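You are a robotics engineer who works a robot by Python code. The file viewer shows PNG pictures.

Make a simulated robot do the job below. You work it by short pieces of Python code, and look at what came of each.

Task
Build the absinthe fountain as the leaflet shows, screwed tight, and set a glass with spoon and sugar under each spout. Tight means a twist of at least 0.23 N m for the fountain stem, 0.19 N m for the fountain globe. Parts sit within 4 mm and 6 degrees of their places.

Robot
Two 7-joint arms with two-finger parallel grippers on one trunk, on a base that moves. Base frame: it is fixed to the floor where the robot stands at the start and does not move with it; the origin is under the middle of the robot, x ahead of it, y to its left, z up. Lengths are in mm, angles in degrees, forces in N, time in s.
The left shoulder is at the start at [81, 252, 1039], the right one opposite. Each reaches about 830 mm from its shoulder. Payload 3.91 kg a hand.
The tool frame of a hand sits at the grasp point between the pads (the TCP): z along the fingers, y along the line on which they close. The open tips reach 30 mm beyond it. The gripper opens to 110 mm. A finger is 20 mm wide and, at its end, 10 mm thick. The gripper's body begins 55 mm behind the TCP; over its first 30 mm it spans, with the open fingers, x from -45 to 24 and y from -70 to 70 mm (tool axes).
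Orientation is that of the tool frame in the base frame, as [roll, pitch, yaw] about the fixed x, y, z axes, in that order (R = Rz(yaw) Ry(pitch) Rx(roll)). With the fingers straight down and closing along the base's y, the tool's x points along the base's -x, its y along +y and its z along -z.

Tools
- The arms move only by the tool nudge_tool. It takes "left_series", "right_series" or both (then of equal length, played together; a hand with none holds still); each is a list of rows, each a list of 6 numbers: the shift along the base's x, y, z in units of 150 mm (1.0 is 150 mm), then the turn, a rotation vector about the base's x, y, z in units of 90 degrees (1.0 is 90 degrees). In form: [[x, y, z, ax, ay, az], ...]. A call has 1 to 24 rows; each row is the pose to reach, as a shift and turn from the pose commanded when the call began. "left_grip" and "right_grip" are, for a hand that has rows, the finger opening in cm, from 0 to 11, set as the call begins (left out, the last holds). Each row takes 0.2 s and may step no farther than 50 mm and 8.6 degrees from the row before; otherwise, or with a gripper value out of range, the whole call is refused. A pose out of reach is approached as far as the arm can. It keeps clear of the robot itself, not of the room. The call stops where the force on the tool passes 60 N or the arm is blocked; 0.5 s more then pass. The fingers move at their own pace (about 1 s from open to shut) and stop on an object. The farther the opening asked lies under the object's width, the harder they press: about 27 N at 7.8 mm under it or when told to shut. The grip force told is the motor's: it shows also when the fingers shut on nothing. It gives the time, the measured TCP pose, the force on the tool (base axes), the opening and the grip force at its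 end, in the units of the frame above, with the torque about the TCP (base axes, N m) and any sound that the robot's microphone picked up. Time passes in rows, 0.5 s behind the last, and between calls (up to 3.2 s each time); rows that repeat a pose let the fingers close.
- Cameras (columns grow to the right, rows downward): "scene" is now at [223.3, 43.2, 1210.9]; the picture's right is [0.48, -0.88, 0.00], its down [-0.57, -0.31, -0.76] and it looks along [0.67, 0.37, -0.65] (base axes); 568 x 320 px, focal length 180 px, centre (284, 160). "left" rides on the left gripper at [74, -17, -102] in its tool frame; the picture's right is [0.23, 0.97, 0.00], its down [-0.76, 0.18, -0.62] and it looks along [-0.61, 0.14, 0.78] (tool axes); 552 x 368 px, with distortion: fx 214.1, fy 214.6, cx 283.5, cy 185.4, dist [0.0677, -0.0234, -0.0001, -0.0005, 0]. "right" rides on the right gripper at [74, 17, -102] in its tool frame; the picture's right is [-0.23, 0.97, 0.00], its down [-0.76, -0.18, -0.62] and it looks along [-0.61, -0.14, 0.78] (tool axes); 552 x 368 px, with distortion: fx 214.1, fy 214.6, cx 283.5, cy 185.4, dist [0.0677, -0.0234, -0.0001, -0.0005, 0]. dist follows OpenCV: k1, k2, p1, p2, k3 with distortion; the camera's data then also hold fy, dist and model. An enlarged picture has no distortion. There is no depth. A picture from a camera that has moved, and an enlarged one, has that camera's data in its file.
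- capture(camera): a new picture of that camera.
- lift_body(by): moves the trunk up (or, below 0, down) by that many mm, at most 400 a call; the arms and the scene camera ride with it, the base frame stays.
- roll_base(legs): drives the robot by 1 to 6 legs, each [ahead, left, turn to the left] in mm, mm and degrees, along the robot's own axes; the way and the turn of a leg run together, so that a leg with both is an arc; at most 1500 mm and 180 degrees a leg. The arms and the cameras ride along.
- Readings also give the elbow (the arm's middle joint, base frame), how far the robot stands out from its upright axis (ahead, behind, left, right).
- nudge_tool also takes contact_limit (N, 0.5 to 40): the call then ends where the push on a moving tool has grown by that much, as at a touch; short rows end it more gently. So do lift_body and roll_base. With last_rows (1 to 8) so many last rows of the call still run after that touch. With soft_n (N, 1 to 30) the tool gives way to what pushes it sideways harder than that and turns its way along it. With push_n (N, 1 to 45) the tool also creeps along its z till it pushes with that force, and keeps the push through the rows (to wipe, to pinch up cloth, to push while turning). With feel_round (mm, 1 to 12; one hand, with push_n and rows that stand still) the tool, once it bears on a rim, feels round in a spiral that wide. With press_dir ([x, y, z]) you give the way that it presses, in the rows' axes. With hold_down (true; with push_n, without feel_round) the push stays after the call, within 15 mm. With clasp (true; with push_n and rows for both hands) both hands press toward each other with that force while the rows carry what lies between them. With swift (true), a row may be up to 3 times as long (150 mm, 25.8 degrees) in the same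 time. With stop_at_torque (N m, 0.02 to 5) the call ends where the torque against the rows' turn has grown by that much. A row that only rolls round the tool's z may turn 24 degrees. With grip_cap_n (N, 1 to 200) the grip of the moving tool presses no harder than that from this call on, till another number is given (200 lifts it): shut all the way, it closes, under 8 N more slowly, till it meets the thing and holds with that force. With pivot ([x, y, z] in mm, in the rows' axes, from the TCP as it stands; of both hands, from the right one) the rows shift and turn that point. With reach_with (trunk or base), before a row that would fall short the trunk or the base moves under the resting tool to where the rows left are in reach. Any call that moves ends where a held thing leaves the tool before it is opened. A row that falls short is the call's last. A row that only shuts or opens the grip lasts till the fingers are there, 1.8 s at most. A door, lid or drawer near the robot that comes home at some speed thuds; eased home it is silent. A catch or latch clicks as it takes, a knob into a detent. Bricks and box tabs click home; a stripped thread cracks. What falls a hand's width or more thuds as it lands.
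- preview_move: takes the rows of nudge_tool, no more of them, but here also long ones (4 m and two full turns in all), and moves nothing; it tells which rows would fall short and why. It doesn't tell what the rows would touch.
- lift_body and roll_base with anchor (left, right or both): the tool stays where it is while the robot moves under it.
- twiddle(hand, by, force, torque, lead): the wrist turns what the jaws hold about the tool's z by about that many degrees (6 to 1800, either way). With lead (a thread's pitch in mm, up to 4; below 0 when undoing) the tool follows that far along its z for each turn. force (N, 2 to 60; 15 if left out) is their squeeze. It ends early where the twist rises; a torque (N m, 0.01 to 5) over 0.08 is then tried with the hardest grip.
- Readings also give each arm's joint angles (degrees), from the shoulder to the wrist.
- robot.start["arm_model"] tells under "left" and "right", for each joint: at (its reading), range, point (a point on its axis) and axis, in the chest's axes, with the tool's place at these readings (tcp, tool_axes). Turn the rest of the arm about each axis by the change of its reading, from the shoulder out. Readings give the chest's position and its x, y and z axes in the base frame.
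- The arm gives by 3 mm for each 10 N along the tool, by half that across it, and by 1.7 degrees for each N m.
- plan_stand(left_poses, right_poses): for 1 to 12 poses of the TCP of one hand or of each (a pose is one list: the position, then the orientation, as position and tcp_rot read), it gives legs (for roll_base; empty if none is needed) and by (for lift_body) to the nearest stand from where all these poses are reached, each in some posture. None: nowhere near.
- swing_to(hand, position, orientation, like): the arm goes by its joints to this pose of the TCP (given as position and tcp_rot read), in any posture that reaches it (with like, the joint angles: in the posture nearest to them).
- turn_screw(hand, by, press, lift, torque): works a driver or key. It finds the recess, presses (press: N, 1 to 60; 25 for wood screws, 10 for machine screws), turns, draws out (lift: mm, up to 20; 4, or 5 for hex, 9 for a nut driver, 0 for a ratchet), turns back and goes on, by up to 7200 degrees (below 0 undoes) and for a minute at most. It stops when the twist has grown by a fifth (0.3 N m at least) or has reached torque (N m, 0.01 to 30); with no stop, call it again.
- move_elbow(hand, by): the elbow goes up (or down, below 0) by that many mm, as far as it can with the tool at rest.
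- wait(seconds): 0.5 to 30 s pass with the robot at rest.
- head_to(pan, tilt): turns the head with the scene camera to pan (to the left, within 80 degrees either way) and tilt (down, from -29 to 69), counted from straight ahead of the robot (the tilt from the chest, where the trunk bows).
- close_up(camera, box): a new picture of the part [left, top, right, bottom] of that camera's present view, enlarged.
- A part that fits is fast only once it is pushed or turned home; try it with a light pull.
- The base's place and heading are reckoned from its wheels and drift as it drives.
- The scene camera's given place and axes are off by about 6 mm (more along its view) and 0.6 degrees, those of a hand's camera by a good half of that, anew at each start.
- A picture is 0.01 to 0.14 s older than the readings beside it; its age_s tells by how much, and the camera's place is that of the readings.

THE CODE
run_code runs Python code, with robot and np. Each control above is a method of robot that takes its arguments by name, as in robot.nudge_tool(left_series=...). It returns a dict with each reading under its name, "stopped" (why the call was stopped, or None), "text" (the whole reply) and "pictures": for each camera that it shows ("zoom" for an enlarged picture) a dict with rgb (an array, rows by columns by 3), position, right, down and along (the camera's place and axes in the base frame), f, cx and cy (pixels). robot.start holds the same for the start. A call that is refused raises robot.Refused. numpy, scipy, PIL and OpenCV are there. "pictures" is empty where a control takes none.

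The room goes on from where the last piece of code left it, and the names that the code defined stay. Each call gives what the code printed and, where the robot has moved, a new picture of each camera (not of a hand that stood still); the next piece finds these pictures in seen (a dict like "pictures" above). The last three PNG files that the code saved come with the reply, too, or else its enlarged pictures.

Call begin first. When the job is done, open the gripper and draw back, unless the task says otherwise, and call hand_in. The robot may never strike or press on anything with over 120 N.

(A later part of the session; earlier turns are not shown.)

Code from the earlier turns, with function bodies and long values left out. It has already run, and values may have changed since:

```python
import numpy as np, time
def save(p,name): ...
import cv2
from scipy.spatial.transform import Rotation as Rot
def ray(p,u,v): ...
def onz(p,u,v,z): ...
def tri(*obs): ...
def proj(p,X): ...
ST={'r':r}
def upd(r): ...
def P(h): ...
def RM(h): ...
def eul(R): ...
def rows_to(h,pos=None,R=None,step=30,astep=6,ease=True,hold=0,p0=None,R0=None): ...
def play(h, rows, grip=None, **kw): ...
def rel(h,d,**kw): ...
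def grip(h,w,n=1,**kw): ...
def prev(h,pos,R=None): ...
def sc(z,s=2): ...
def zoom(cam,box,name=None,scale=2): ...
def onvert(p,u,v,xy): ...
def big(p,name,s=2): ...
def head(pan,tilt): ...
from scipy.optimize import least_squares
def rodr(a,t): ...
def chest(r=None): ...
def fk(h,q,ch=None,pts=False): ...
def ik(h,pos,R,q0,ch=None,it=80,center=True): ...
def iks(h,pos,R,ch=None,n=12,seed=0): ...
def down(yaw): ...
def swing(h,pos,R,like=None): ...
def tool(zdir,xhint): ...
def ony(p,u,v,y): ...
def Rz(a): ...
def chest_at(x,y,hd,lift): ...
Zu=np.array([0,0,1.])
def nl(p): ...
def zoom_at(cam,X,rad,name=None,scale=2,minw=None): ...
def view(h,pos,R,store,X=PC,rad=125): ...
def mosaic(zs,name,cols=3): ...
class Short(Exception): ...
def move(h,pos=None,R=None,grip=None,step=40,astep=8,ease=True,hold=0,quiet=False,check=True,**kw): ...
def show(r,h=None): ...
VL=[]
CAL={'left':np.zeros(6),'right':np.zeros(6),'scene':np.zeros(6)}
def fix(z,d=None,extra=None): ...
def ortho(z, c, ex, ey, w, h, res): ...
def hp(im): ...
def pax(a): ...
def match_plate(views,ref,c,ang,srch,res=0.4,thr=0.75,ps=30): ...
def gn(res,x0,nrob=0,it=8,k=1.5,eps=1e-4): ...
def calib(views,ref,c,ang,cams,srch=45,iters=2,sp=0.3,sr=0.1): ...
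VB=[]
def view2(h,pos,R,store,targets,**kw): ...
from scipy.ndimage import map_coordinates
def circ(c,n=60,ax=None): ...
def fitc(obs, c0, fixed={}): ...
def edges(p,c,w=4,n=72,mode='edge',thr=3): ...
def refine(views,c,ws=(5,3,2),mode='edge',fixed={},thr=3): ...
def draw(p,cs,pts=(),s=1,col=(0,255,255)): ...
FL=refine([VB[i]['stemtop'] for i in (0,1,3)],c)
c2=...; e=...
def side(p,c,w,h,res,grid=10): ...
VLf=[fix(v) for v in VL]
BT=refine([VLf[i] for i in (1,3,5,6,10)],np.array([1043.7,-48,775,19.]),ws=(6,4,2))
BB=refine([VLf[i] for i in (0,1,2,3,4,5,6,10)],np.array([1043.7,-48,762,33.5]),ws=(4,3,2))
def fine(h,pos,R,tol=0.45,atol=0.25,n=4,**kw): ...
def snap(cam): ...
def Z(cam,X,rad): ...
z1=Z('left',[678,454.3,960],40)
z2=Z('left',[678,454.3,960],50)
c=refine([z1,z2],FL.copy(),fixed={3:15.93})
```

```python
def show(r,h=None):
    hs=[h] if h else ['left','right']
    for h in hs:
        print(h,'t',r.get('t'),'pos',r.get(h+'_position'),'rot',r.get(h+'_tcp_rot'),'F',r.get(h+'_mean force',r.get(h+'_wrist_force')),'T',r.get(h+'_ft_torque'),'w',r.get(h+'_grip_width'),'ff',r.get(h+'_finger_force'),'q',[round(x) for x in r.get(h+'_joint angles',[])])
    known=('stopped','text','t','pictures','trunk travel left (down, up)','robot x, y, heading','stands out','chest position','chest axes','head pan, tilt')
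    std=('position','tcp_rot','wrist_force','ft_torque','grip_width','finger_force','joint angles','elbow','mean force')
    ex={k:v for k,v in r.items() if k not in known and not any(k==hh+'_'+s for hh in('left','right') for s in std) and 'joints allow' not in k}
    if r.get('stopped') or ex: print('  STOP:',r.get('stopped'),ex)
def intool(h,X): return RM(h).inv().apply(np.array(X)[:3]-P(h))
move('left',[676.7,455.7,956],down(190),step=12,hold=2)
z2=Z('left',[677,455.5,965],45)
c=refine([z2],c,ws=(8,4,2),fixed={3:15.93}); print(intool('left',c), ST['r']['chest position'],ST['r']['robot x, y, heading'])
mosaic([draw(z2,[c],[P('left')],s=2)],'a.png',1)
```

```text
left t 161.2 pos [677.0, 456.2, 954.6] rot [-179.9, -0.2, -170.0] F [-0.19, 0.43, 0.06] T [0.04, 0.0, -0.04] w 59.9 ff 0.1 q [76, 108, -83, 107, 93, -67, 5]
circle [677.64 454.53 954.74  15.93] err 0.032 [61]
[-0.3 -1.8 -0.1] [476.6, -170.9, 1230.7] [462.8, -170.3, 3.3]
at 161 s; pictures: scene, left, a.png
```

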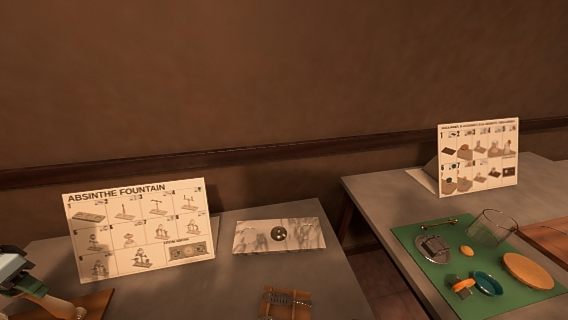

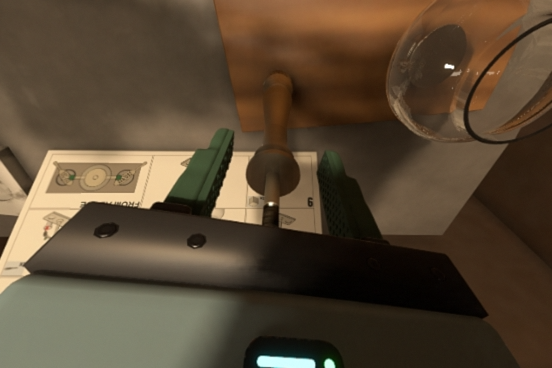

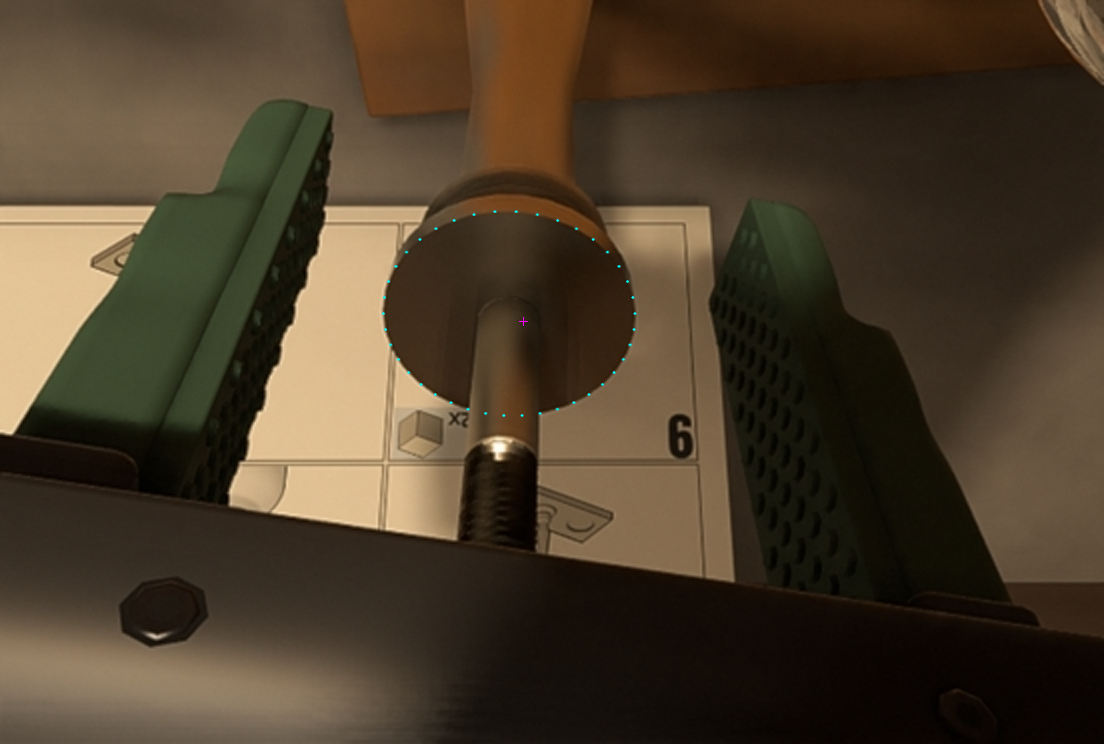

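```python
def step(h,d,w=(0,0,0),n=2,hold=2,grip=None,**kw):
    rows=[np.r_[np.array(d,float)*s/150,np.array(w,float)*s/90] for s in list(np.arange(1,n+1)/n)+[1]*hold]
    return play(h,rows,grip,**kw)
import io,contextlib
def q_refine(*a,**k):
    with contextlib.redirect_stdout(io.StringIO()): return refine(*a,**k)
cum=np.zeros(3); log=[]
for d in [(0,0,0),(0.6,-1.7,0),(0,0,0),(0,1,0),(0,1,0),(0,-1,0),(0,-1,0),(1,0,0),(1,0,0),(-1,0,0),(-1,0,0),(0,0,2),(0,0,-2),(0,0,0)]:
    step('left',d); cum+=d
    z=Z('left',[677,455.5,965],45); c=q_refine([z],c,ws=(12,6,2),fixed={3:15.93})
    with np.printoptions(precision=2): print(cum,'read-cum',P('left')-cum,eul(RM('left')),'flange',c[:3],'tool',intool('left',c),'fk',fk('left',ST['r']['left_joint angles'])[0]-cum)
```

```text
[0. 0. 0.] read-cum [677.1 456.2 954.7] [-179.9   -0.1 -170. ] flange [673.95 453.32 958.77] tool [ 3.61 -2.3  -4.06] fk [677.71 456.03 956.52]
[ 0.6 -1.7  0. ] read-cum [677.2 456.7 955.3] [-179.9   -0.1 -170. ] flange [674.55 454.3  959.49] tool [ 3.33 -0.13 -4.18] fk [677.73 456.45 956.92]
[ 0.6 -1.7  0. ] read-cum [677.2 456.7 955.2] [-179.9   -0.1 -170. ] flange [674.56 454.36 959.51] tool [ 3.31 -0.07 -4.31] fk [677.19 456.35 956.39]
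[ 0.6 -0.7  0. ] read-cum [677.2 455.7 955.2] [-179.9   -0.1 -170. ] flange [674.51 454.32 959.57] tool [ 3.37 -0.1  -4.36] fk [677.19 455.35 956.39]
[0.6 0.3 0. ] read-cum [677.  456.3 956.1] [-179.9   -0.1 -170. ] flange [673.74 453.92 958.36] tool [ 4.27 -1.98 -2.25] fk [677.06 455.39 956.48]
[ 0.6 -0.7  0. ] read-cum [677.6 456.2 955. ] [-179.9   -0.1 -170. ] flange [674.5  454.26 958.87] tool [ 3.86 -0.58 -3.86] fk [677.73 455.45 956.92]
[ 0.6 -1.7  0. ] read-cum [676.7 455.8 955.9] [-179.9   -0.1 -170. ] flange [673.04 452.54 959.43] tool [ 4.48 -0.8  -3.52] fk [677.41 455.1  956.46]
[ 1.6 -1.7  0. ] read-cum [675.7 455.9 955.8] [-179.9   -0.1 -170. ] flange [673.14 452.69 959.26] tool [ 4.37 -0.77 -3.45] fk [676.41 455.1  956.46]
[ 2.6 -1.7  0. ] read-cum [676.1 455.3 954.9] [-179.9   -0.1 -170. ] flange [674.4  454.63 958.79] tool [ 4.06  1.75 -3.88] fk [676.5  454.97 956.67]
[ 1.6 -1.7  0. ] read-cum [677.1 455.3 954.9] [-179.9   -0.1 -170. ] flange [674.96 454.92 958.16] tool [ 3.45  1.94 -3.26] fk [677.5  454.97 956.67]
[ 0.6 -1.7  0. ] read-cum [677.4 454.4 955.2] [-179.9   -0.1 -170. ] flange [675.8  453.8  957.84] tool [ 1.98  1.46 -2.64] fk [677.96 454.1  956.34]
[ 0.6 -1.7  2. ] read-cum [677.2 454.6 955.1] [-179.9   -0.1 -170. ] flange [674.98 453.42 958.42] tool [ 2.69  1.   -1.31] fk [677.05 454.86 956.6 ]
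[ 0.6 -1.7  0. ] read-cum [677.2 456.5 955.7] [-179.9   -0.2 -170. ] flange [673.82 454.64 957.56] tool [ 3.95  0.53 -1.85] fk [676.73 455.62 957.2 ]
[ 0.6 -1.7  0. ] read-cum [677.3 456.5 955.7] [-179.9   -0.1 -170. ] flange [673.35 454.48 958.17] tool [ 4.54  0.47 -2.47] fk [676.73 455.6  957.2 ]
at 174 s; pictures: scene, left, 284_zoom.png, 287_zoom.png, 290_zoom.png
```

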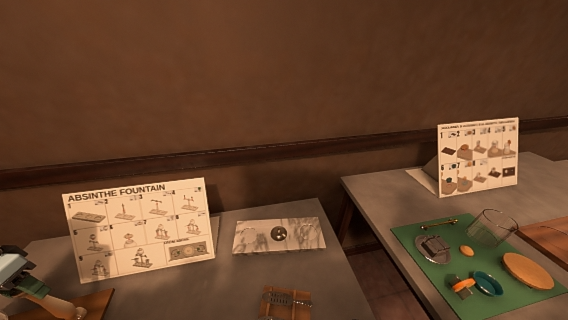

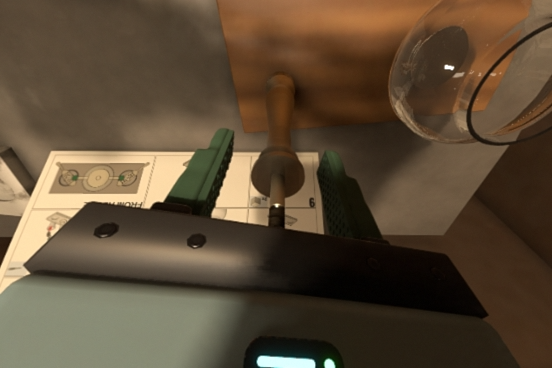

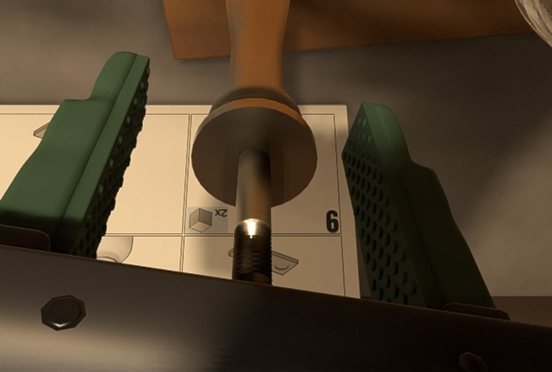

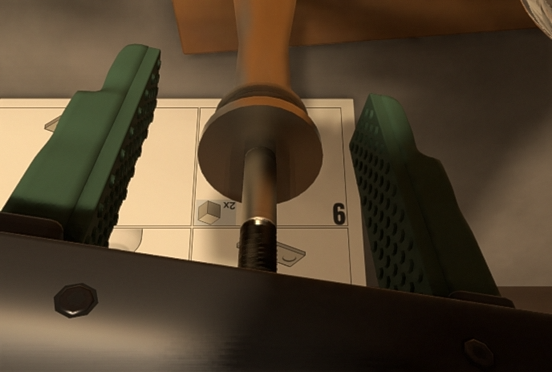

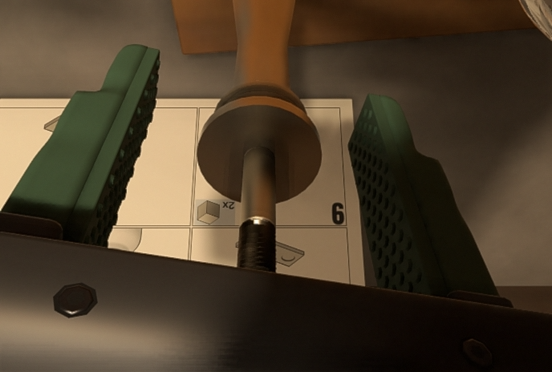

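```python
def seek(views,c,fixed,R=3.0,mode='edge'):
    # coarse grid search in x,y on edge strength, then refine
    best=None; Gs=[]
    for p in views:
        im=cv2.GaussianBlur(p['rgb'].astype(np.float32),(0,0),1.0)
        if mode=='edge': g=np.sqrt((cv2.Sobel(im,cv2.CV_32F,1,0)**2+cv2.Sobel(im,cv2.CV_32F,0,1)**2).sum(2)); g=np.minimum(g,60)
        else: b=im.sum(2); g=np.clip(cv2.medianBlur(p['rgb'],15).astype(np.float32).sum(2)-b,0,60)
        Gs.append(g)
    for dx in np.arange(-R,R+.01,R/12):
        for dy in np.arange(-R,R+.01,R/12):
            cc=np.array(c,float)+[dx,dy,0,0]; s=0
            for p,g in zip(views,Gs):
                uv=proj(p,circ(cc,72)); s+=map_coordinates(g,[uv[:,1],uv[:,0]],order=1).sum()
            if best is None or s>best[0]: best=(s,cc)
    return q_refine(views,best[1],ws=(3,2),fixed=fixed,mode=mode)
for i in range(4):
    z=Z('left',[677,455.5,965],45); c=seek([z],[677.7,454.5,954.9,15.93],{3:15.93}); t=intool('left',c); print(c,t)
    if np.hypot(*t[:2])<0.55: break
    step('left',RM('left').apply([t[0],t[1],0])*0.9)
mosaic([draw(z,[c],[P('left')],s=2)],'a.png',1)
```

```text
[677.6 456.  953.6  15.9] [0.1 1.2 2.1]
[677.6 455.7 955.9  15.9] [ 1.1  0.1 -0.6]
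[677.7 456.5 954.6  15.9] [-0.6  1.8 -0.2]
[677.6 456.4 955.7  15.9] [-0.3 -0.8 -0.2]
at 177 s; pictures: scene, a.png
```

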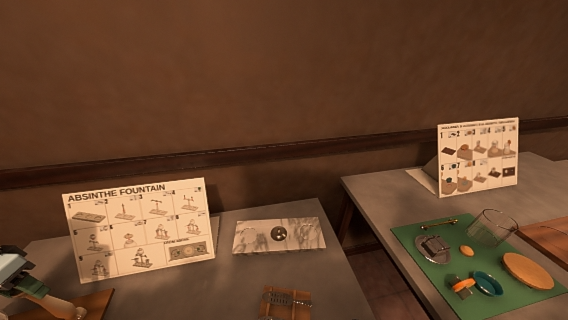

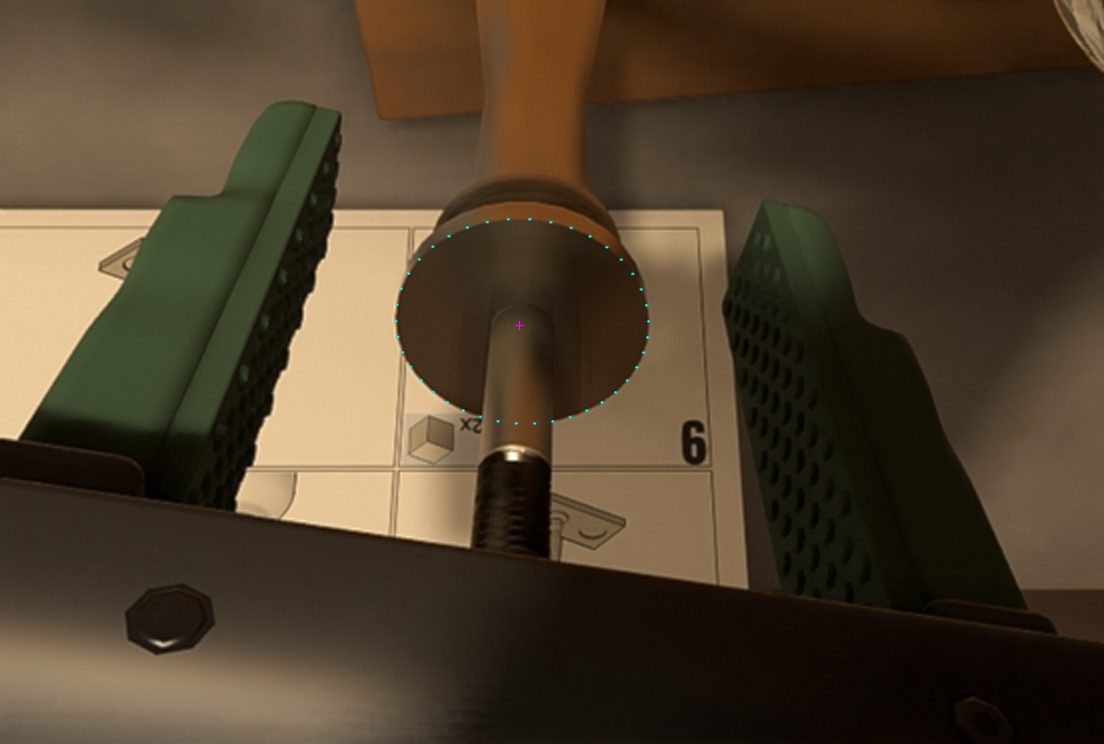

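```python
z=Z('left',[677,455.5,965],45); c=seek([z],[677.7,455.5,954.9,15.93],{3:15.93}); t=intool('left',c); print(c,t)
if np.hypot(*t[:2])<1.3:
    grip('left',40); grip('left',0,n=2,grip_cap_n=200)
    z=Z('left',[677,455.5,965],45); c=seek([z],c,{3:15.93}); t=intool('left',c); print(c,t)
    show(step('left',[0,0,8],n=4,hold=3),'left')
    show(step('left',[0,0,30],n=6,hold=3),'left')
    mosaic([draw(z,[c],[P('left')]),Z('left',[677,455.5,790],60)],'a.png',2)
```

```text
[678.7 455.7 953.8  15.9] [-1.6 -0.3  2.1]
at 177 s; pictures: 306_zoom.png
```

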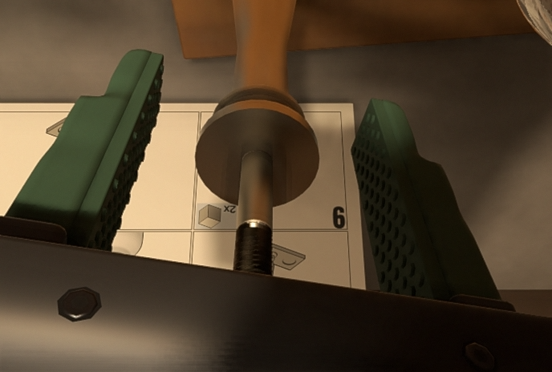

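```python
c=seek([z],[677.7,455.5,954.9,15.93],{3:15.93,2:954.9}); print(intool('left',c))
grip('left',40); grip('left',0,n=2,grip_cap_n=200)
z=Z('left',[677,455.5,965],45); c=seek([z],c,{3:15.93}); t=intool('left',c); print(c,t)
show(step('left',[0,0,8],n=4,hold=3),'left')
show(step('left',[0,0,30],n=6,hold=3),'left')
mosaic([draw(z,[c],[P('left')]),Z('left',[677,455.5,790],60)],'a.png',2)
```

```text
[-0.9 -0.4  1. ]
left t 178.0 pos [677.1, 455.8, 955.9] rot [-179.9, -0.1, -170.0] F [0.35, 0.08, -0.08] T [-0.01, -0.01, 0.0] w 39.8 ff 0.1 q [76, 109, -83, 107, 93, -67, 5]
left t 178.8 pos [677.1, 455.7, 955.9] rot [-179.9, -0.1, -170.0] F [0.17, -0.04, 0.38] T [-0.03, 0.02, -0.02] w 31.3 ff 26.8 q [76, 109, -83, 107, 93, -67, 5]
[678.7 456.8 953.8  15.9] [-1.8  0.8  2.1]
left t 180.3 pos [676.8, 456.3, 960.5] rot [-179.9, -0.1, -170.0] F [-0.19, -0.09, -3.16] T [-0.02, -0.01, 0.01] w 31.3 ff 27.4 q [76, 109, -82, 107, 93, -68, 5]
left t 182.2 pos [677.3, 455.7, 992.7] rot [-179.9, -0.2, -170.0] F [-0.03, -0.41, -3.68] T [0.01, -0.04, 0.01] w 31.3 ff 27.1 q [79, 111, -79, 108, 95, -73, 5]
at 182 s; pictures: scene, left, a.png
```

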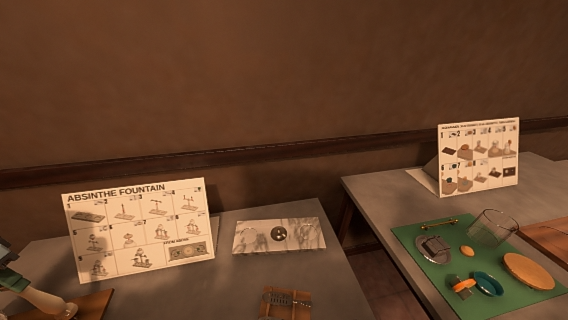

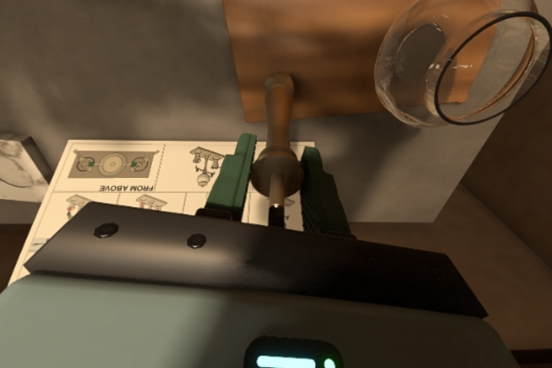

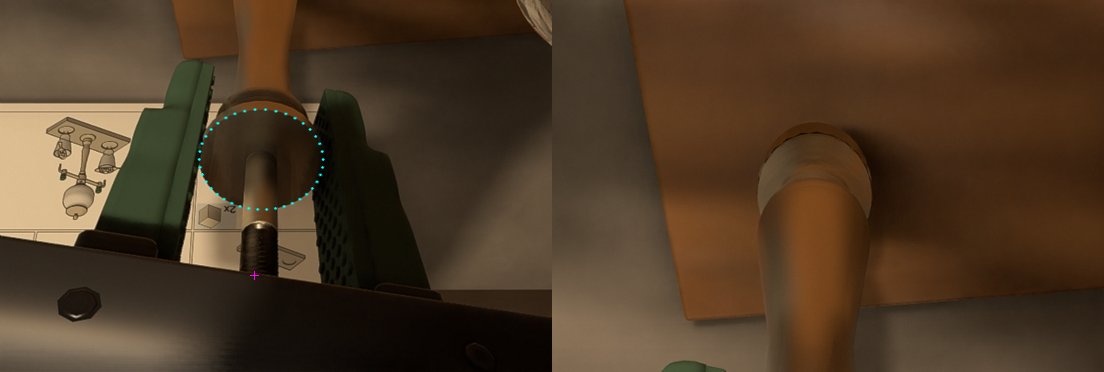

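```python
def path(h,wps,step=25,astep=5,hold=2,check=True,**kw):
    # wps: list of (pos,R); one smooth series through them
    p0,R0=P(h),RM(h); Ps=[p0];Rs=[R0]
    for p,R in wps: Ps.append(np.array(p,float)); Rs.append(R if R is not None else Rs[-1])
    seg=[max(np.linalg.norm(Ps[i+1]-Ps[i])/step,np.degrees((Rs[i+1]*Rs[i].inv()).magnitude())/astep,1e-3) for i in range(len(wps))]
    cs=np.r_[0,np.cumsum(seg)]; tot=cs[-1]; rows=[]
    n=int(np.ceil(tot))+3; v=np.minimum(1,np.minimum(np.arange(1,n+1),np.arange(n,0,-1))/3.); s=np.cumsum(v); s=s/s[-1]*tot
    for x in s:
        i=min(np.searchsorted(cs,x,side='right')-1,len(seg)-1); f=(x-cs[i])/seg[i]
        p=Ps[i]+f*(Ps[i+1]-Ps[i]); R=Rot.from_rotvec(f*(Rs[i+1]*Rs[i].inv()).as_rotvec())*Rs[i]
        rows.append(np.r_[(p-p0)/150,(R*R0.inv()).as_rotvec()/(np.pi/2)])
    rows+= [rows[-1]]*hold
    pv=None
    r=None;base=np.zeros(6)
    nch=int(np.ceil(len(rows)/24)); ln=int(np.ceil(len(rows)/nch))
    for i in range(0,len(rows),ln):
        ch=[[float(x) for x in np.r_[row[:3]-base[:3],(Rot.from_rotvec(row[3:]*np.pi/2)*Rot.from_rotvec(base[3:]*np.pi/2).inv()).as_rotvec()/(np.pi/2)]] for row in rows[i:i+ln]]
        if check:
            t=robot.preview_move(**{h+'_series':ch})['text']
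            if 'short' in t and 'would fall short' in t: raise Short('preview: '+t)
        r=upd(robot.nudge_tool(**{h+'_series':ch},**kw))
        if r['stopped'] or any('out of reach' in k for k in r): show(r,h); raise Short('path')
        base=rows[min(i+ln-1,len(rows)-1)]
    show(r,h); return r
path('left',[([690,420,1080],down(190)),([790,190,1080],down(195))])
path('left',[([900,20,1080],down(195)),([1000,-50,1060],down(195)),([1043.7,-47.2,1030],down(195))])
head(12,38)
zs=Z('scene',[1043.7,-47.2,810],60); zl=Z('left',[1043.7,-47.2,800],50)
mosaic([zs,zl],'a.png',2)
```

```text
left t 186.1 pos [791.1, 189.8, 1080.9] rot [-179.8, -0.1, -165.1] F [-0.13, 0.37, -3.55] T [-0.01, 0.01, 0.04] w 31.3 ff 26.8 q [84, 74, -57, 129, 94, -103, 65]
left t 190.4 pos [1042.8, -47.5, 1029.2] rot [179.6, 0.3, -165.2] F [-0.29, 0.18, -3.68] T [0.0, 0.0, 0.01] w 31.3 ff 27.2 q [100, 14, -80, 64, 80, -96, 61]
at 191 s; pictures: scene, left, a.png
```

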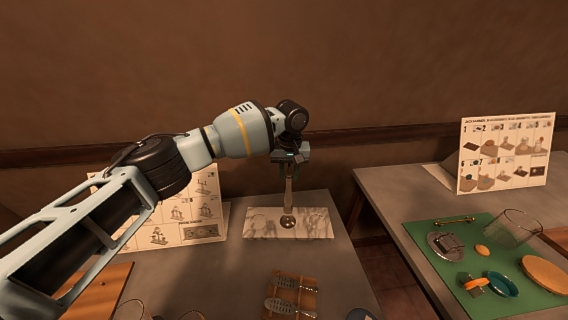

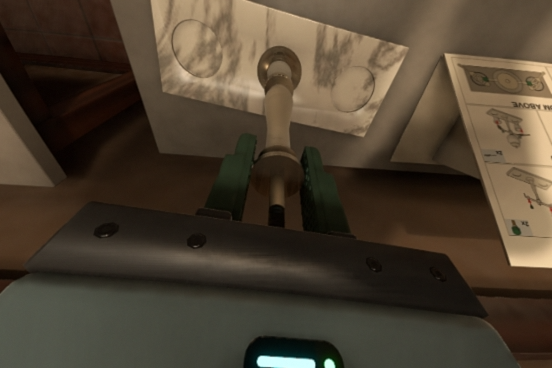

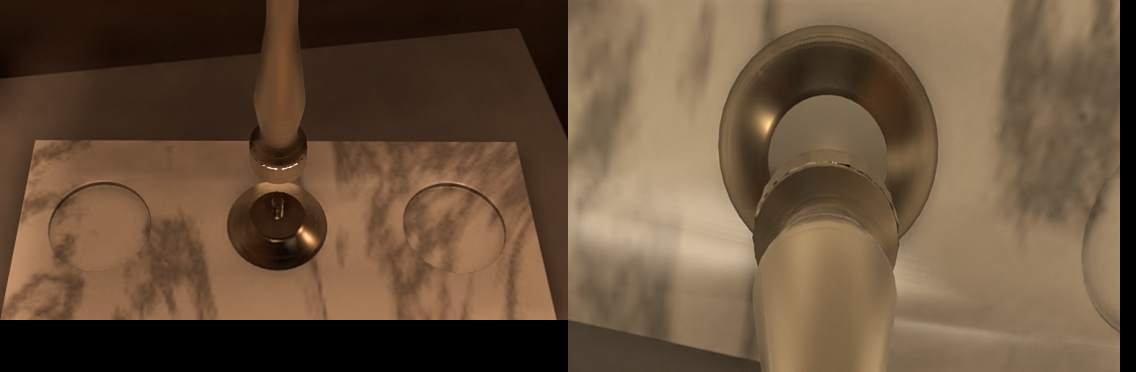

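```python
move('left',[1043.7,-47.2,1000],down(195),step=12,hold=3)
zs=Z('scene',[1043.7,-47.2,795],30); zl=Z('left',[1043.7,-47.2,790],30)
bb=seek([zl],[1043.7,-47.2,762.04,33.93],{2:762.04}); print(bb)
zb=P('left')[2]-203
mosaic([draw(zl,[bb,[1043.7,-47.2,zb,18.2]],s=2),draw(zs,[],s=2)],'a.png',1)
```

```text
left t 192.9 pos [1043.8, -46.8, 999.1] rot [-179.9, -0.1, -164.9] F [0.02, 0.05, -3.42] T [0.01, -0.03, -0.02] w 31.3 ff 26.4 q [98, 14, -81, 63, 80, -92, 60]
[1043.9  -45.9  762.    34. ]
at 193 s; pictures: scene, left, a.png
```

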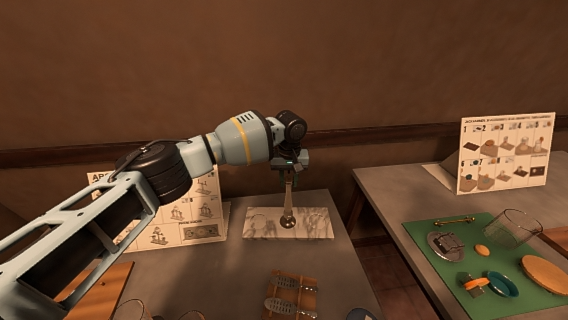

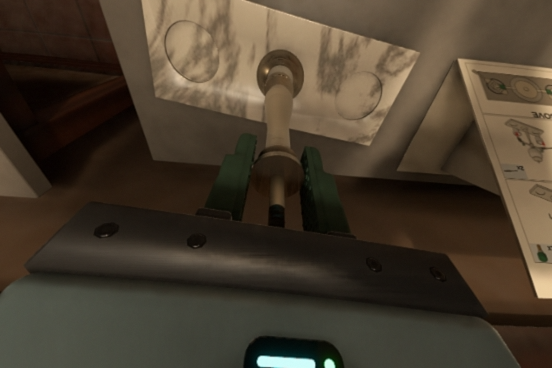

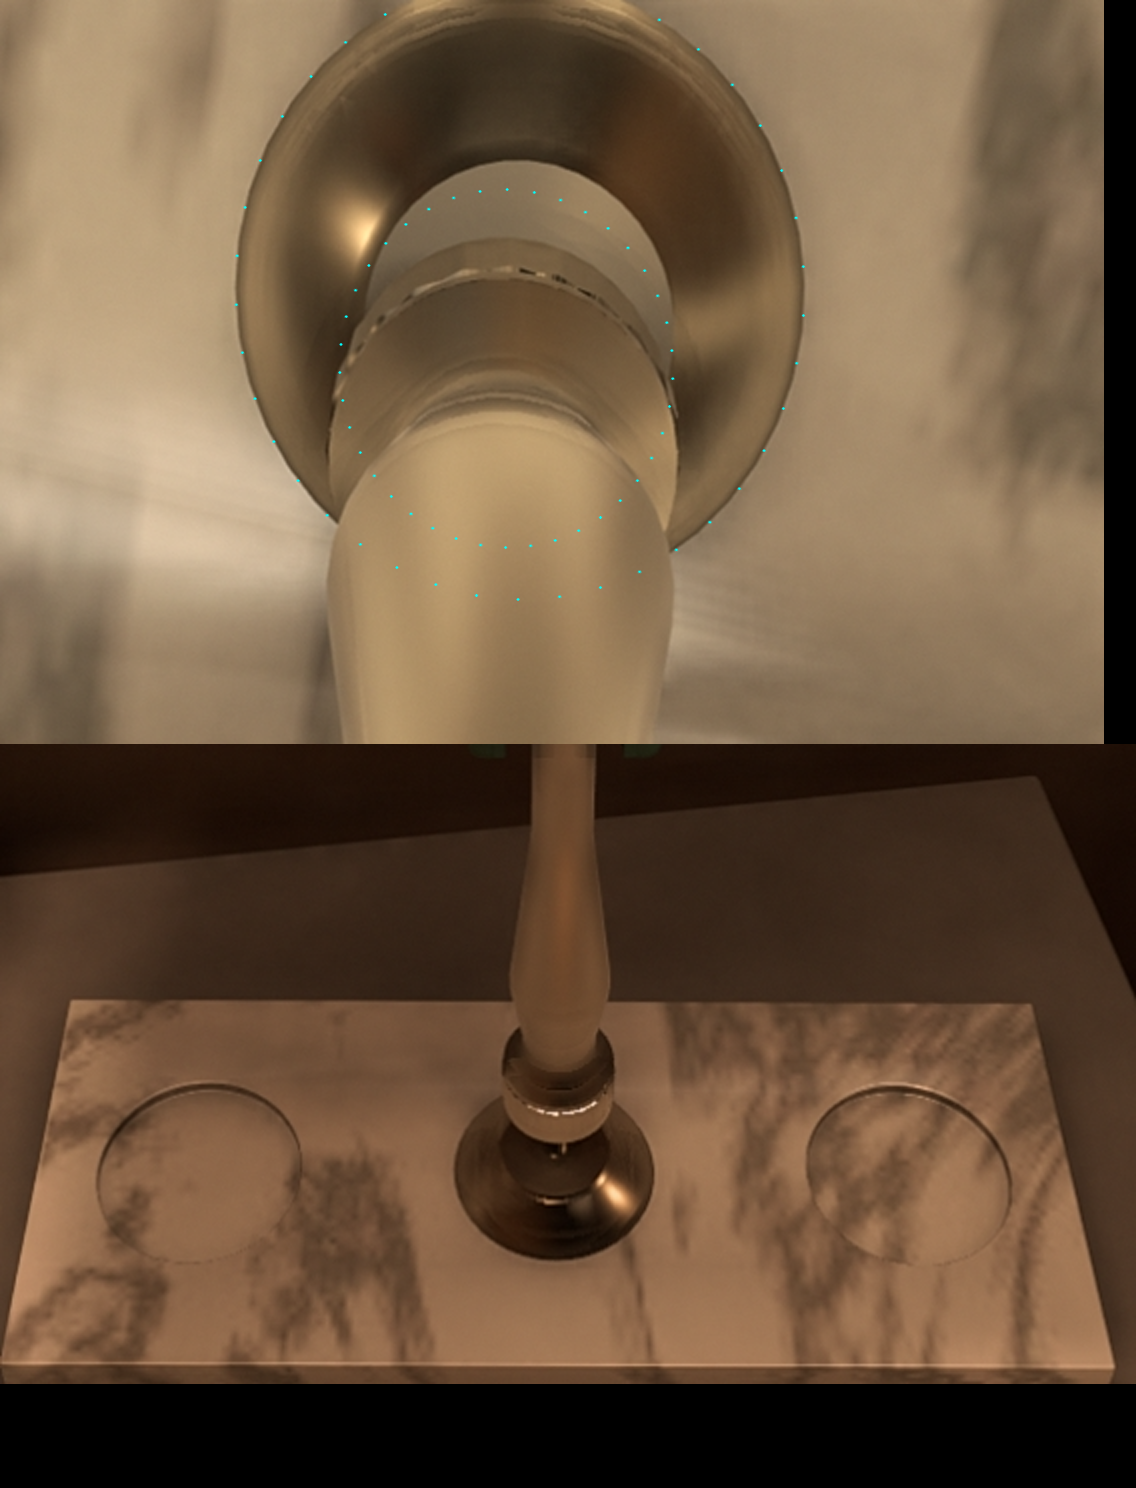

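```python
fw,lf=pax(15.0)
def plate_corners(PC=None,ang=15.0):
    PC=globals()['PC'] if PC is None else PC; f,l=pax(ang)
    return np.array([PC+f*a+l*b for a,b in [(70,175),(70,-175),(-70,-175),(-70,175)]])
uv=np.array([(71,1000),(1032,1005),(1114,1366),(1,1362)],float); uv[:,1]-=744; uv=(uv+0.5)/2-0.5
def rs(d): return np.r_[((proj(fix(zs,d),plate_corners())-uv)/0.4).ravel(),d/np.array([6,6,9,.6,.6,.6])]
x,sd=gn(rs,np.zeros(6)); print(x,sd,rs(x)); CAL['scene']=x; zs=fix(zs)
def h2(L,oy=0,ox=0,s=2): return [((u-ox+0.5)/s-0.5,(v-oy+0.5)/s-0.5) for u,v in L]
c,e=fitc([(zl,h2([(505,238),(440,254),(575,254),(620,285),(395,286)])),(zs,h2([(557,1143),(530,1136),(585,1135),(506,1108),(611,1108)],744))],[1047,-47,797,18],{3:18.0}); print(c,e)
bb2=seek([zs],[1043.7,-47.2,762.04,33.93],{2:762.04}); print('boss scene',bb2,'boss left',bb)
print('foot in tool',intool('left',c))
zt=Z('left',P('left')-[0,0,-8],45); ct=seek([zt],np.r_[P('left')+[1,1,-1.2],15.93],{3:15.93}); print('flange in tool',intool('left',ct))
mosaic([draw(zl,[bb,c]),draw(zs,[bb2,c]),draw(zt,[ct])],'a.png',3)
```

```text
[ 1.2  0.7  8.   0.9  0.2 -0.2] [2.6 2.2 0.8 0.2 0.2 0.1] [ 1.7 -0.1 -1.9 -1.1  1.1  1.  -0.8  0.1  0.2  0.1  0.9  1.6  0.3 -0.3]
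[1047.8  -45.9  796.7   18. ] 0.29021224333399115
boss scene [1043.6  -47.   762.    34.1] boss left [1043.9  -45.9  762.    34. ]
foot in tool [ -4.4   0.2 202.4]
flange in tool [-1.9  2.2 -0.3]
at 193 s; pictures: a.png
```

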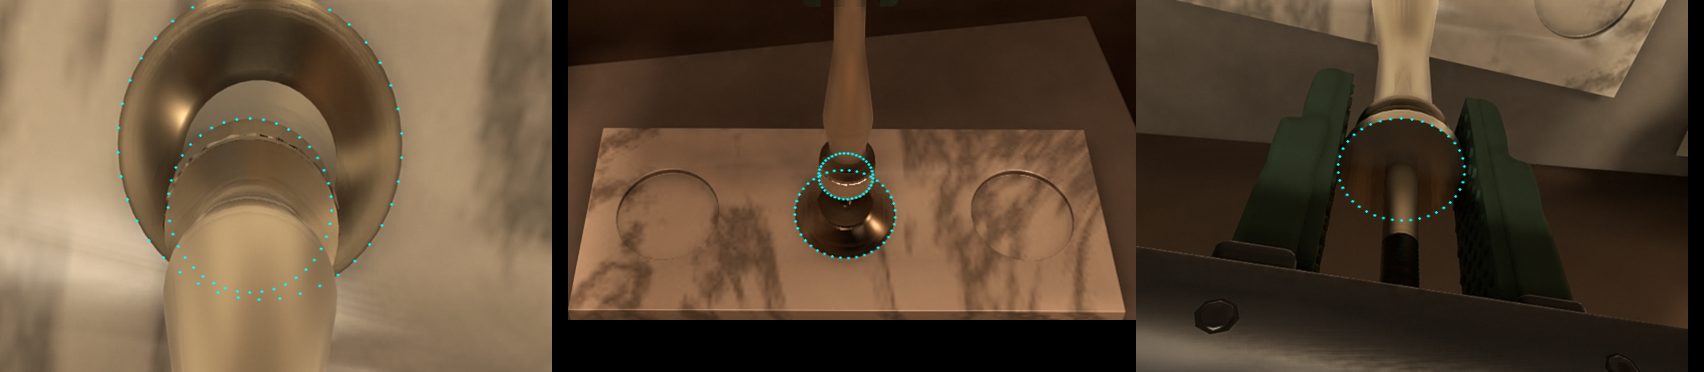

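```python
with np.printoptions(precision=2):
    for v in VL+[z,zl,zt]:
        raw=v['raw']; Rn=np.c_[raw['right'],raw['down'],raw['along']]
        print(v['R'].inv().apply(raw['position']-v['tcp']),eul(Rot.from_matrix(v['R'].inv().as_matrix()@Rn)))
mosaic([draw(z,[],[z['tcp']],s=2),draw(zt,[],[zt['tcp']],s=2)],'a.png',1)
```

```text
[  73.15  -17.   -103.03] [-38.65  -0.11  76.88]
[  73.82  -17.91 -102.4 ] [-38.51   0.03  76.79]
[  73.81  -17.43 -101.  ] [-38.55  -0.01  76.85]
[  73.95  -17.39 -101.4 ] [-38.52  -0.03  77.  ]
[ 73.54 -17.71 -99.1 ] [-38.57   0.04  76.96]
[  74.11  -17.   -101.49] [-38.59  -0.    76.93]
[  76.58  -17.19 -100.84] [-38.64  -0.02  76.83]
[  74.24  -16.39 -100.29] [-38.73  -0.02  76.83]
[  72.31  -14.83 -101.53] [-38.53  -0.1   76.92]
[  72.7   -17.17 -101.1 ] [-38.55  -0.04  76.82]
[  74.78  -17.85 -100.11] [-38.57  -0.07  76.97]
[  73.02  -17.08 -100.34] [-38.57   0.08  76.94]
[  72.7   -15.62 -102.05] [-38.67  -0.1   76.75]
[  72.7   -15.62 -102.05] [-38.67  -0.1   76.75]
at 193 s; pictures: a.png
```

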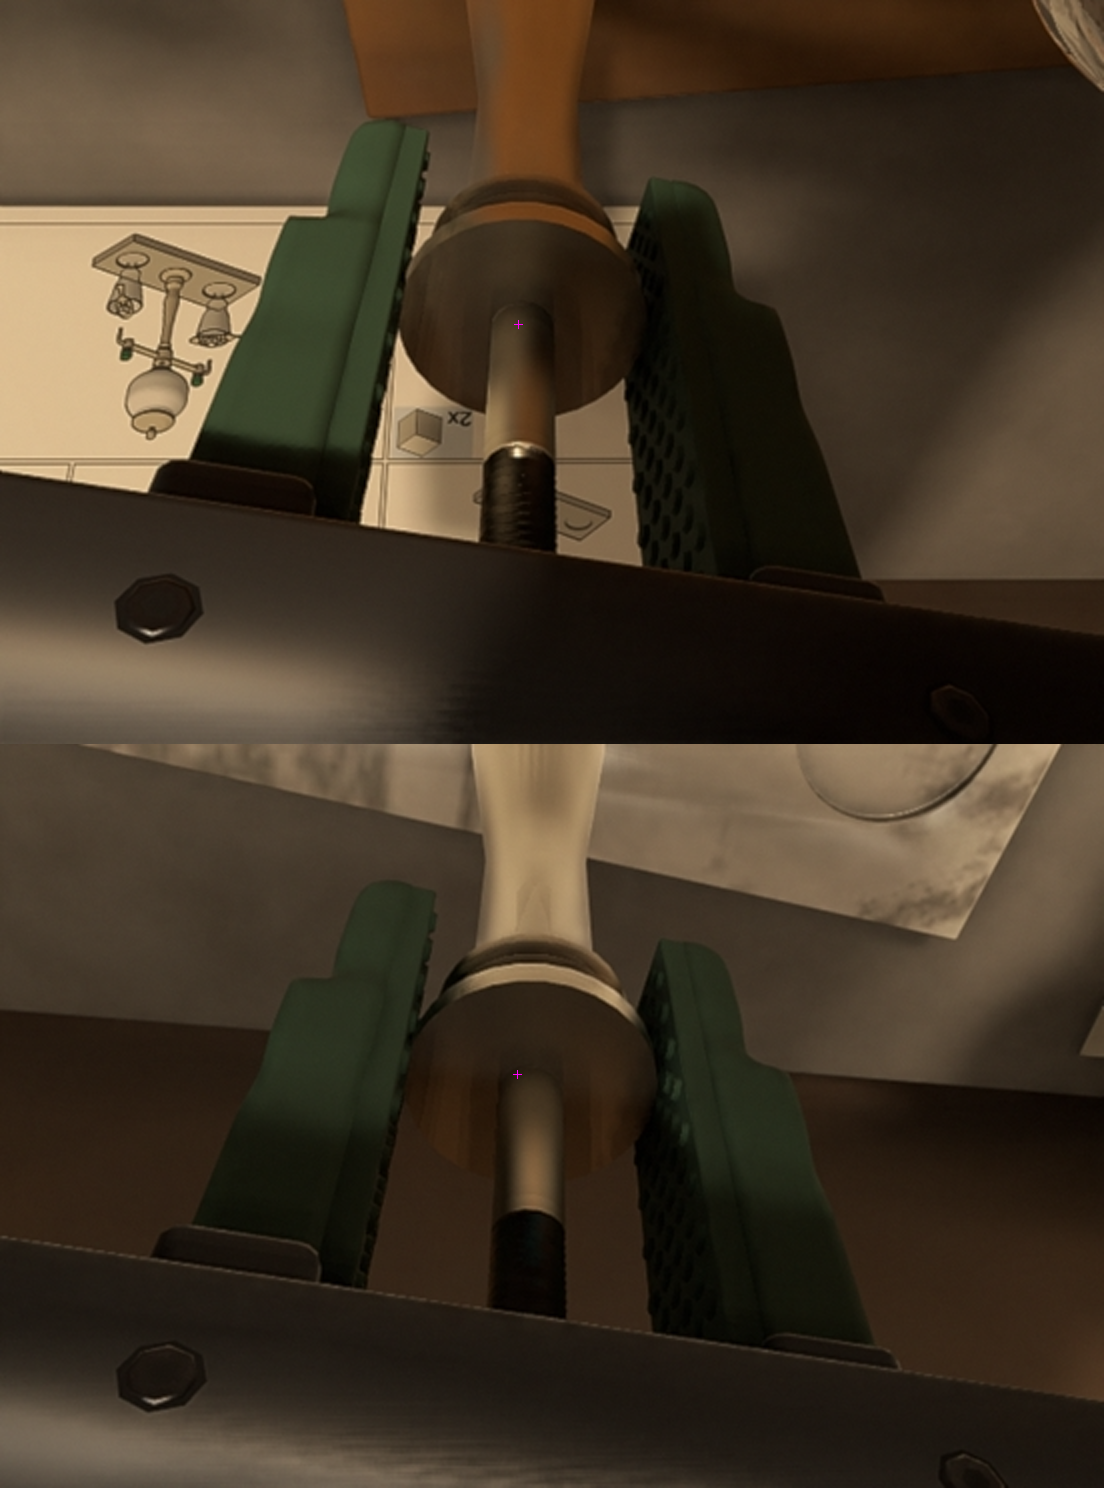

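```python
HE={'left':(np.array([73.9,-17.85,-101.6]),Rot.from_euler('xyz',[-38.58,-0.03,76.88],degrees=True)),'right':(np.array([73.9,17.0,-101.6]),Rot.from_euler('xyz',[-38.58,0.03,103.12],degrees=True))}
def toolpose(v):
    raw=v['raw']; Rn=Rot.from_matrix(np.c_[raw['right'],raw['down'],raw['along']]); t,Rh=HE[v['cam']]
    R=Rn*Rh.inv(); return raw['position']-R.apply(t),R
def int_(v,X):
    p,R=toolpose(v); return R.inv().apply(np.array(X)[:3]-p)
def fromt(v,x):
    p,R=toolpose(v); return p+R.apply(np.array(x,float))
FOOT=int_(zl,c); FLG=int_(zt,ct); print(FOOT,FLG,toolpose(zl)[0],eul(toolpose(zl)[1]))
show(step('left',[-3.9,-0.3,-3],n=3,hold=3),'left')
def foot_check():
    zl=Z('left',[1043.7,-47.2,785],36); bb=seek([zl],[1043.7,-47.2,762.04,33.93],{2:762.04}); f=fromt(zl,FOOT)
    zs=Z('scene',[1043.7,-47.2,795],30)
    print('foot-boss',f[:2]-bb[:2],'foot z',f[2],'tcp-boss',toolpose(zl)[0][:2]-bb[:2])
    mosaic([draw(zl,[bb,np.r_[f,18]],s=2),cv2.resize(zs['rgb'][100:280,190:380],None,fx=4,fy=4,interpolation=cv2.INTER_CUBIC)],'a.png',2)
    return zl,bb
zl,bb=foot_check()
```

```text
[ -2.7  -2.  203. ] [-0.6 -0.1  0.3] [1044.5  -44.2  999.7] [-179.9    0.  -164.8]
left t 194.2 pos [1039.5, -46.3, 997.7] rot [180.0, 0.0, -164.6] F [0.23, 0.13, -3.55] T [0.0, -0.02, 0.02] w 31.3 ff 26.7 q [97, 14, -82, 64, 80, -92, 61]
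foot-boss [-0.4 -0.1] foot z 794.1075164514882 tcp-boss [-3.4  1.6]
at 194 s; pictures: scene, left
```

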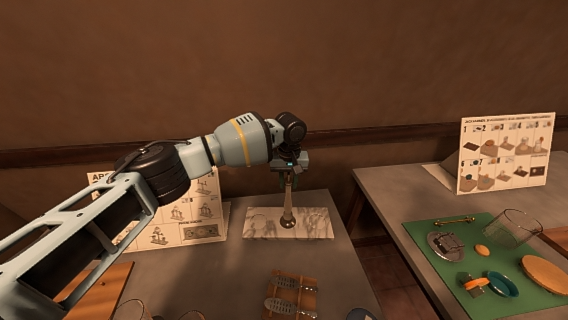

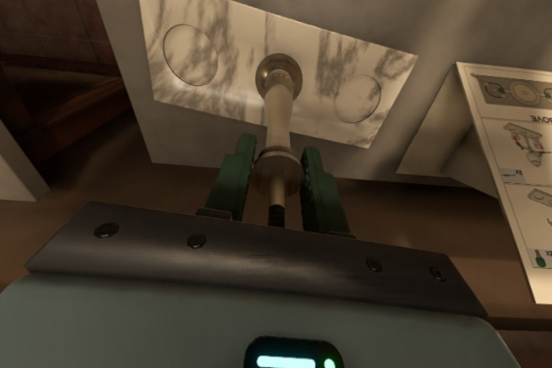

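```python
r=step('left',[0.3,0.1,-16],n=16,hold=0,contact_limit=4); show(r,'left')
show(upd(robot.wait(seconds=1)),'left')
def foot_check():
    zl=Z('left',[1043.7,-47.2,785],36); bb=seek([zl],[1043.7,-47.2,762.04,33.93],{2:762.04}); f=fromt(zl,FOOT)
    zs=Z('scene',[1043.7,-47.2,795],30)
    print('foot-boss',f[:2]-bb[:2],'foot z',f[2],'tcp-boss',toolpose(zl)[0][:2]-bb[:2],'tcp',toolpose(zl)[0],eul(toolpose(zl)[1]))
    mosaic([draw(zl,[bb,np.r_[f,18]],s=1.5),cv2.resize(zs['rgb'][100:280,190:380],None,fx=3,fy=3,interpolation=cv2.INTER_CUBIC)],'a.png',2)
    return zl,bb
zl,bb=foot_check()
```

```text
left t 198.3 pos [1042.7, -47.4, 981.8] rot [-179.8, 0.1, -164.8] F [7.1, -1.6, -4.5] T [-0.01, -0.06, -0.01] w 31.3 ff 26.9 q [96, 14, -82, 64, 79, -91, 61]
  STOP: stopped in row 16 (left hand): the force on the tool changed by as much as was asked; the commanded pose now lies on the row's line, as far along as the tool got {'stopped in row 16 (left hand)': "the force on the tool changed by as much as was asked; the commanded pose now lies on the row's line, as far along as the tool got"}
left t 199.3 pos [1042.7, -47.4, 981.8] rot [-179.8, 0.1, -164.8] F [6.51, -2.25, -5.08] T [-0.03, 0.03, 0.01] w 31.3 ff 26.9 q [96, 14, -82, 64, 79, -91, 61]
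foot-boss [ 2.3 -1.5] foot z 777.2781285082216 tcp-boss [-1.   0.5] tcp [1042.9  -46.4  980.2] [-179.8   -0.  -164.8]
at 199 s; pictures: scene, left, a.png
```

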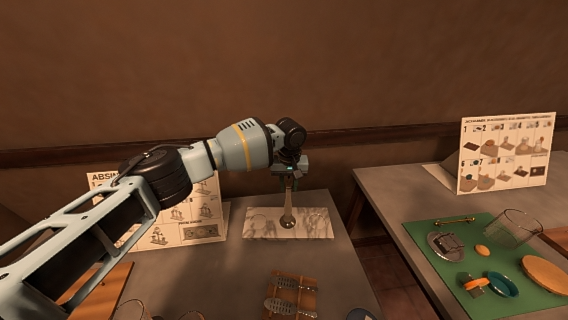

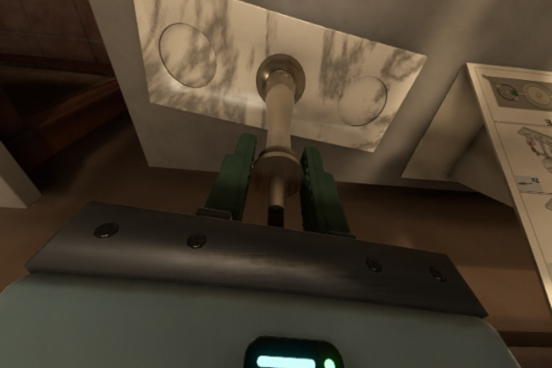

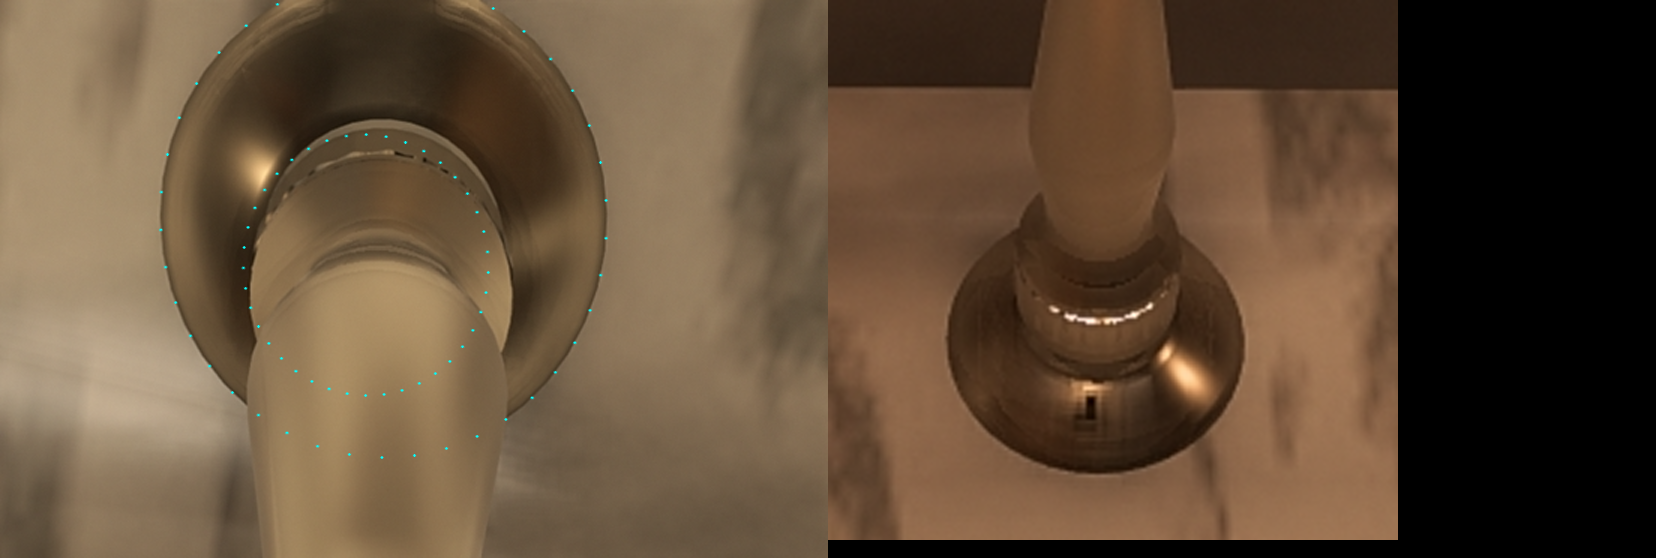

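```python
show(step('left',[2.5,-1.0,0],n=3,hold=4),'left')
for i in range(3):
    F=np.array(ST['r']['left_mean force'])
    if np.hypot(*F[:2])<1.2: break
    show(step('left',[0.3*F[0],0.3*F[1],0],n=2,hold=4),'left')
zl,bb=foot_check()
```

```text
left t 200.7 pos [1042.9, -47.5, 981.8] rot [-179.8, 0.0, -164.8] F [-0.22, -0.69, -5.28] T [-0.02, -0.04, 0.02] w 31.3 ff 27.1 q [96, 14, -82, 63, 79, -91, 60]
foot-boss [ 2.2 -1.5] foot z 777.2585053517772 tcp-boss [-0.8  0.5] tcp [1043.1  -46.4  980.2] [-179.8   -0.1 -164.8]
at 201 s; pictures: scene, a.png
```

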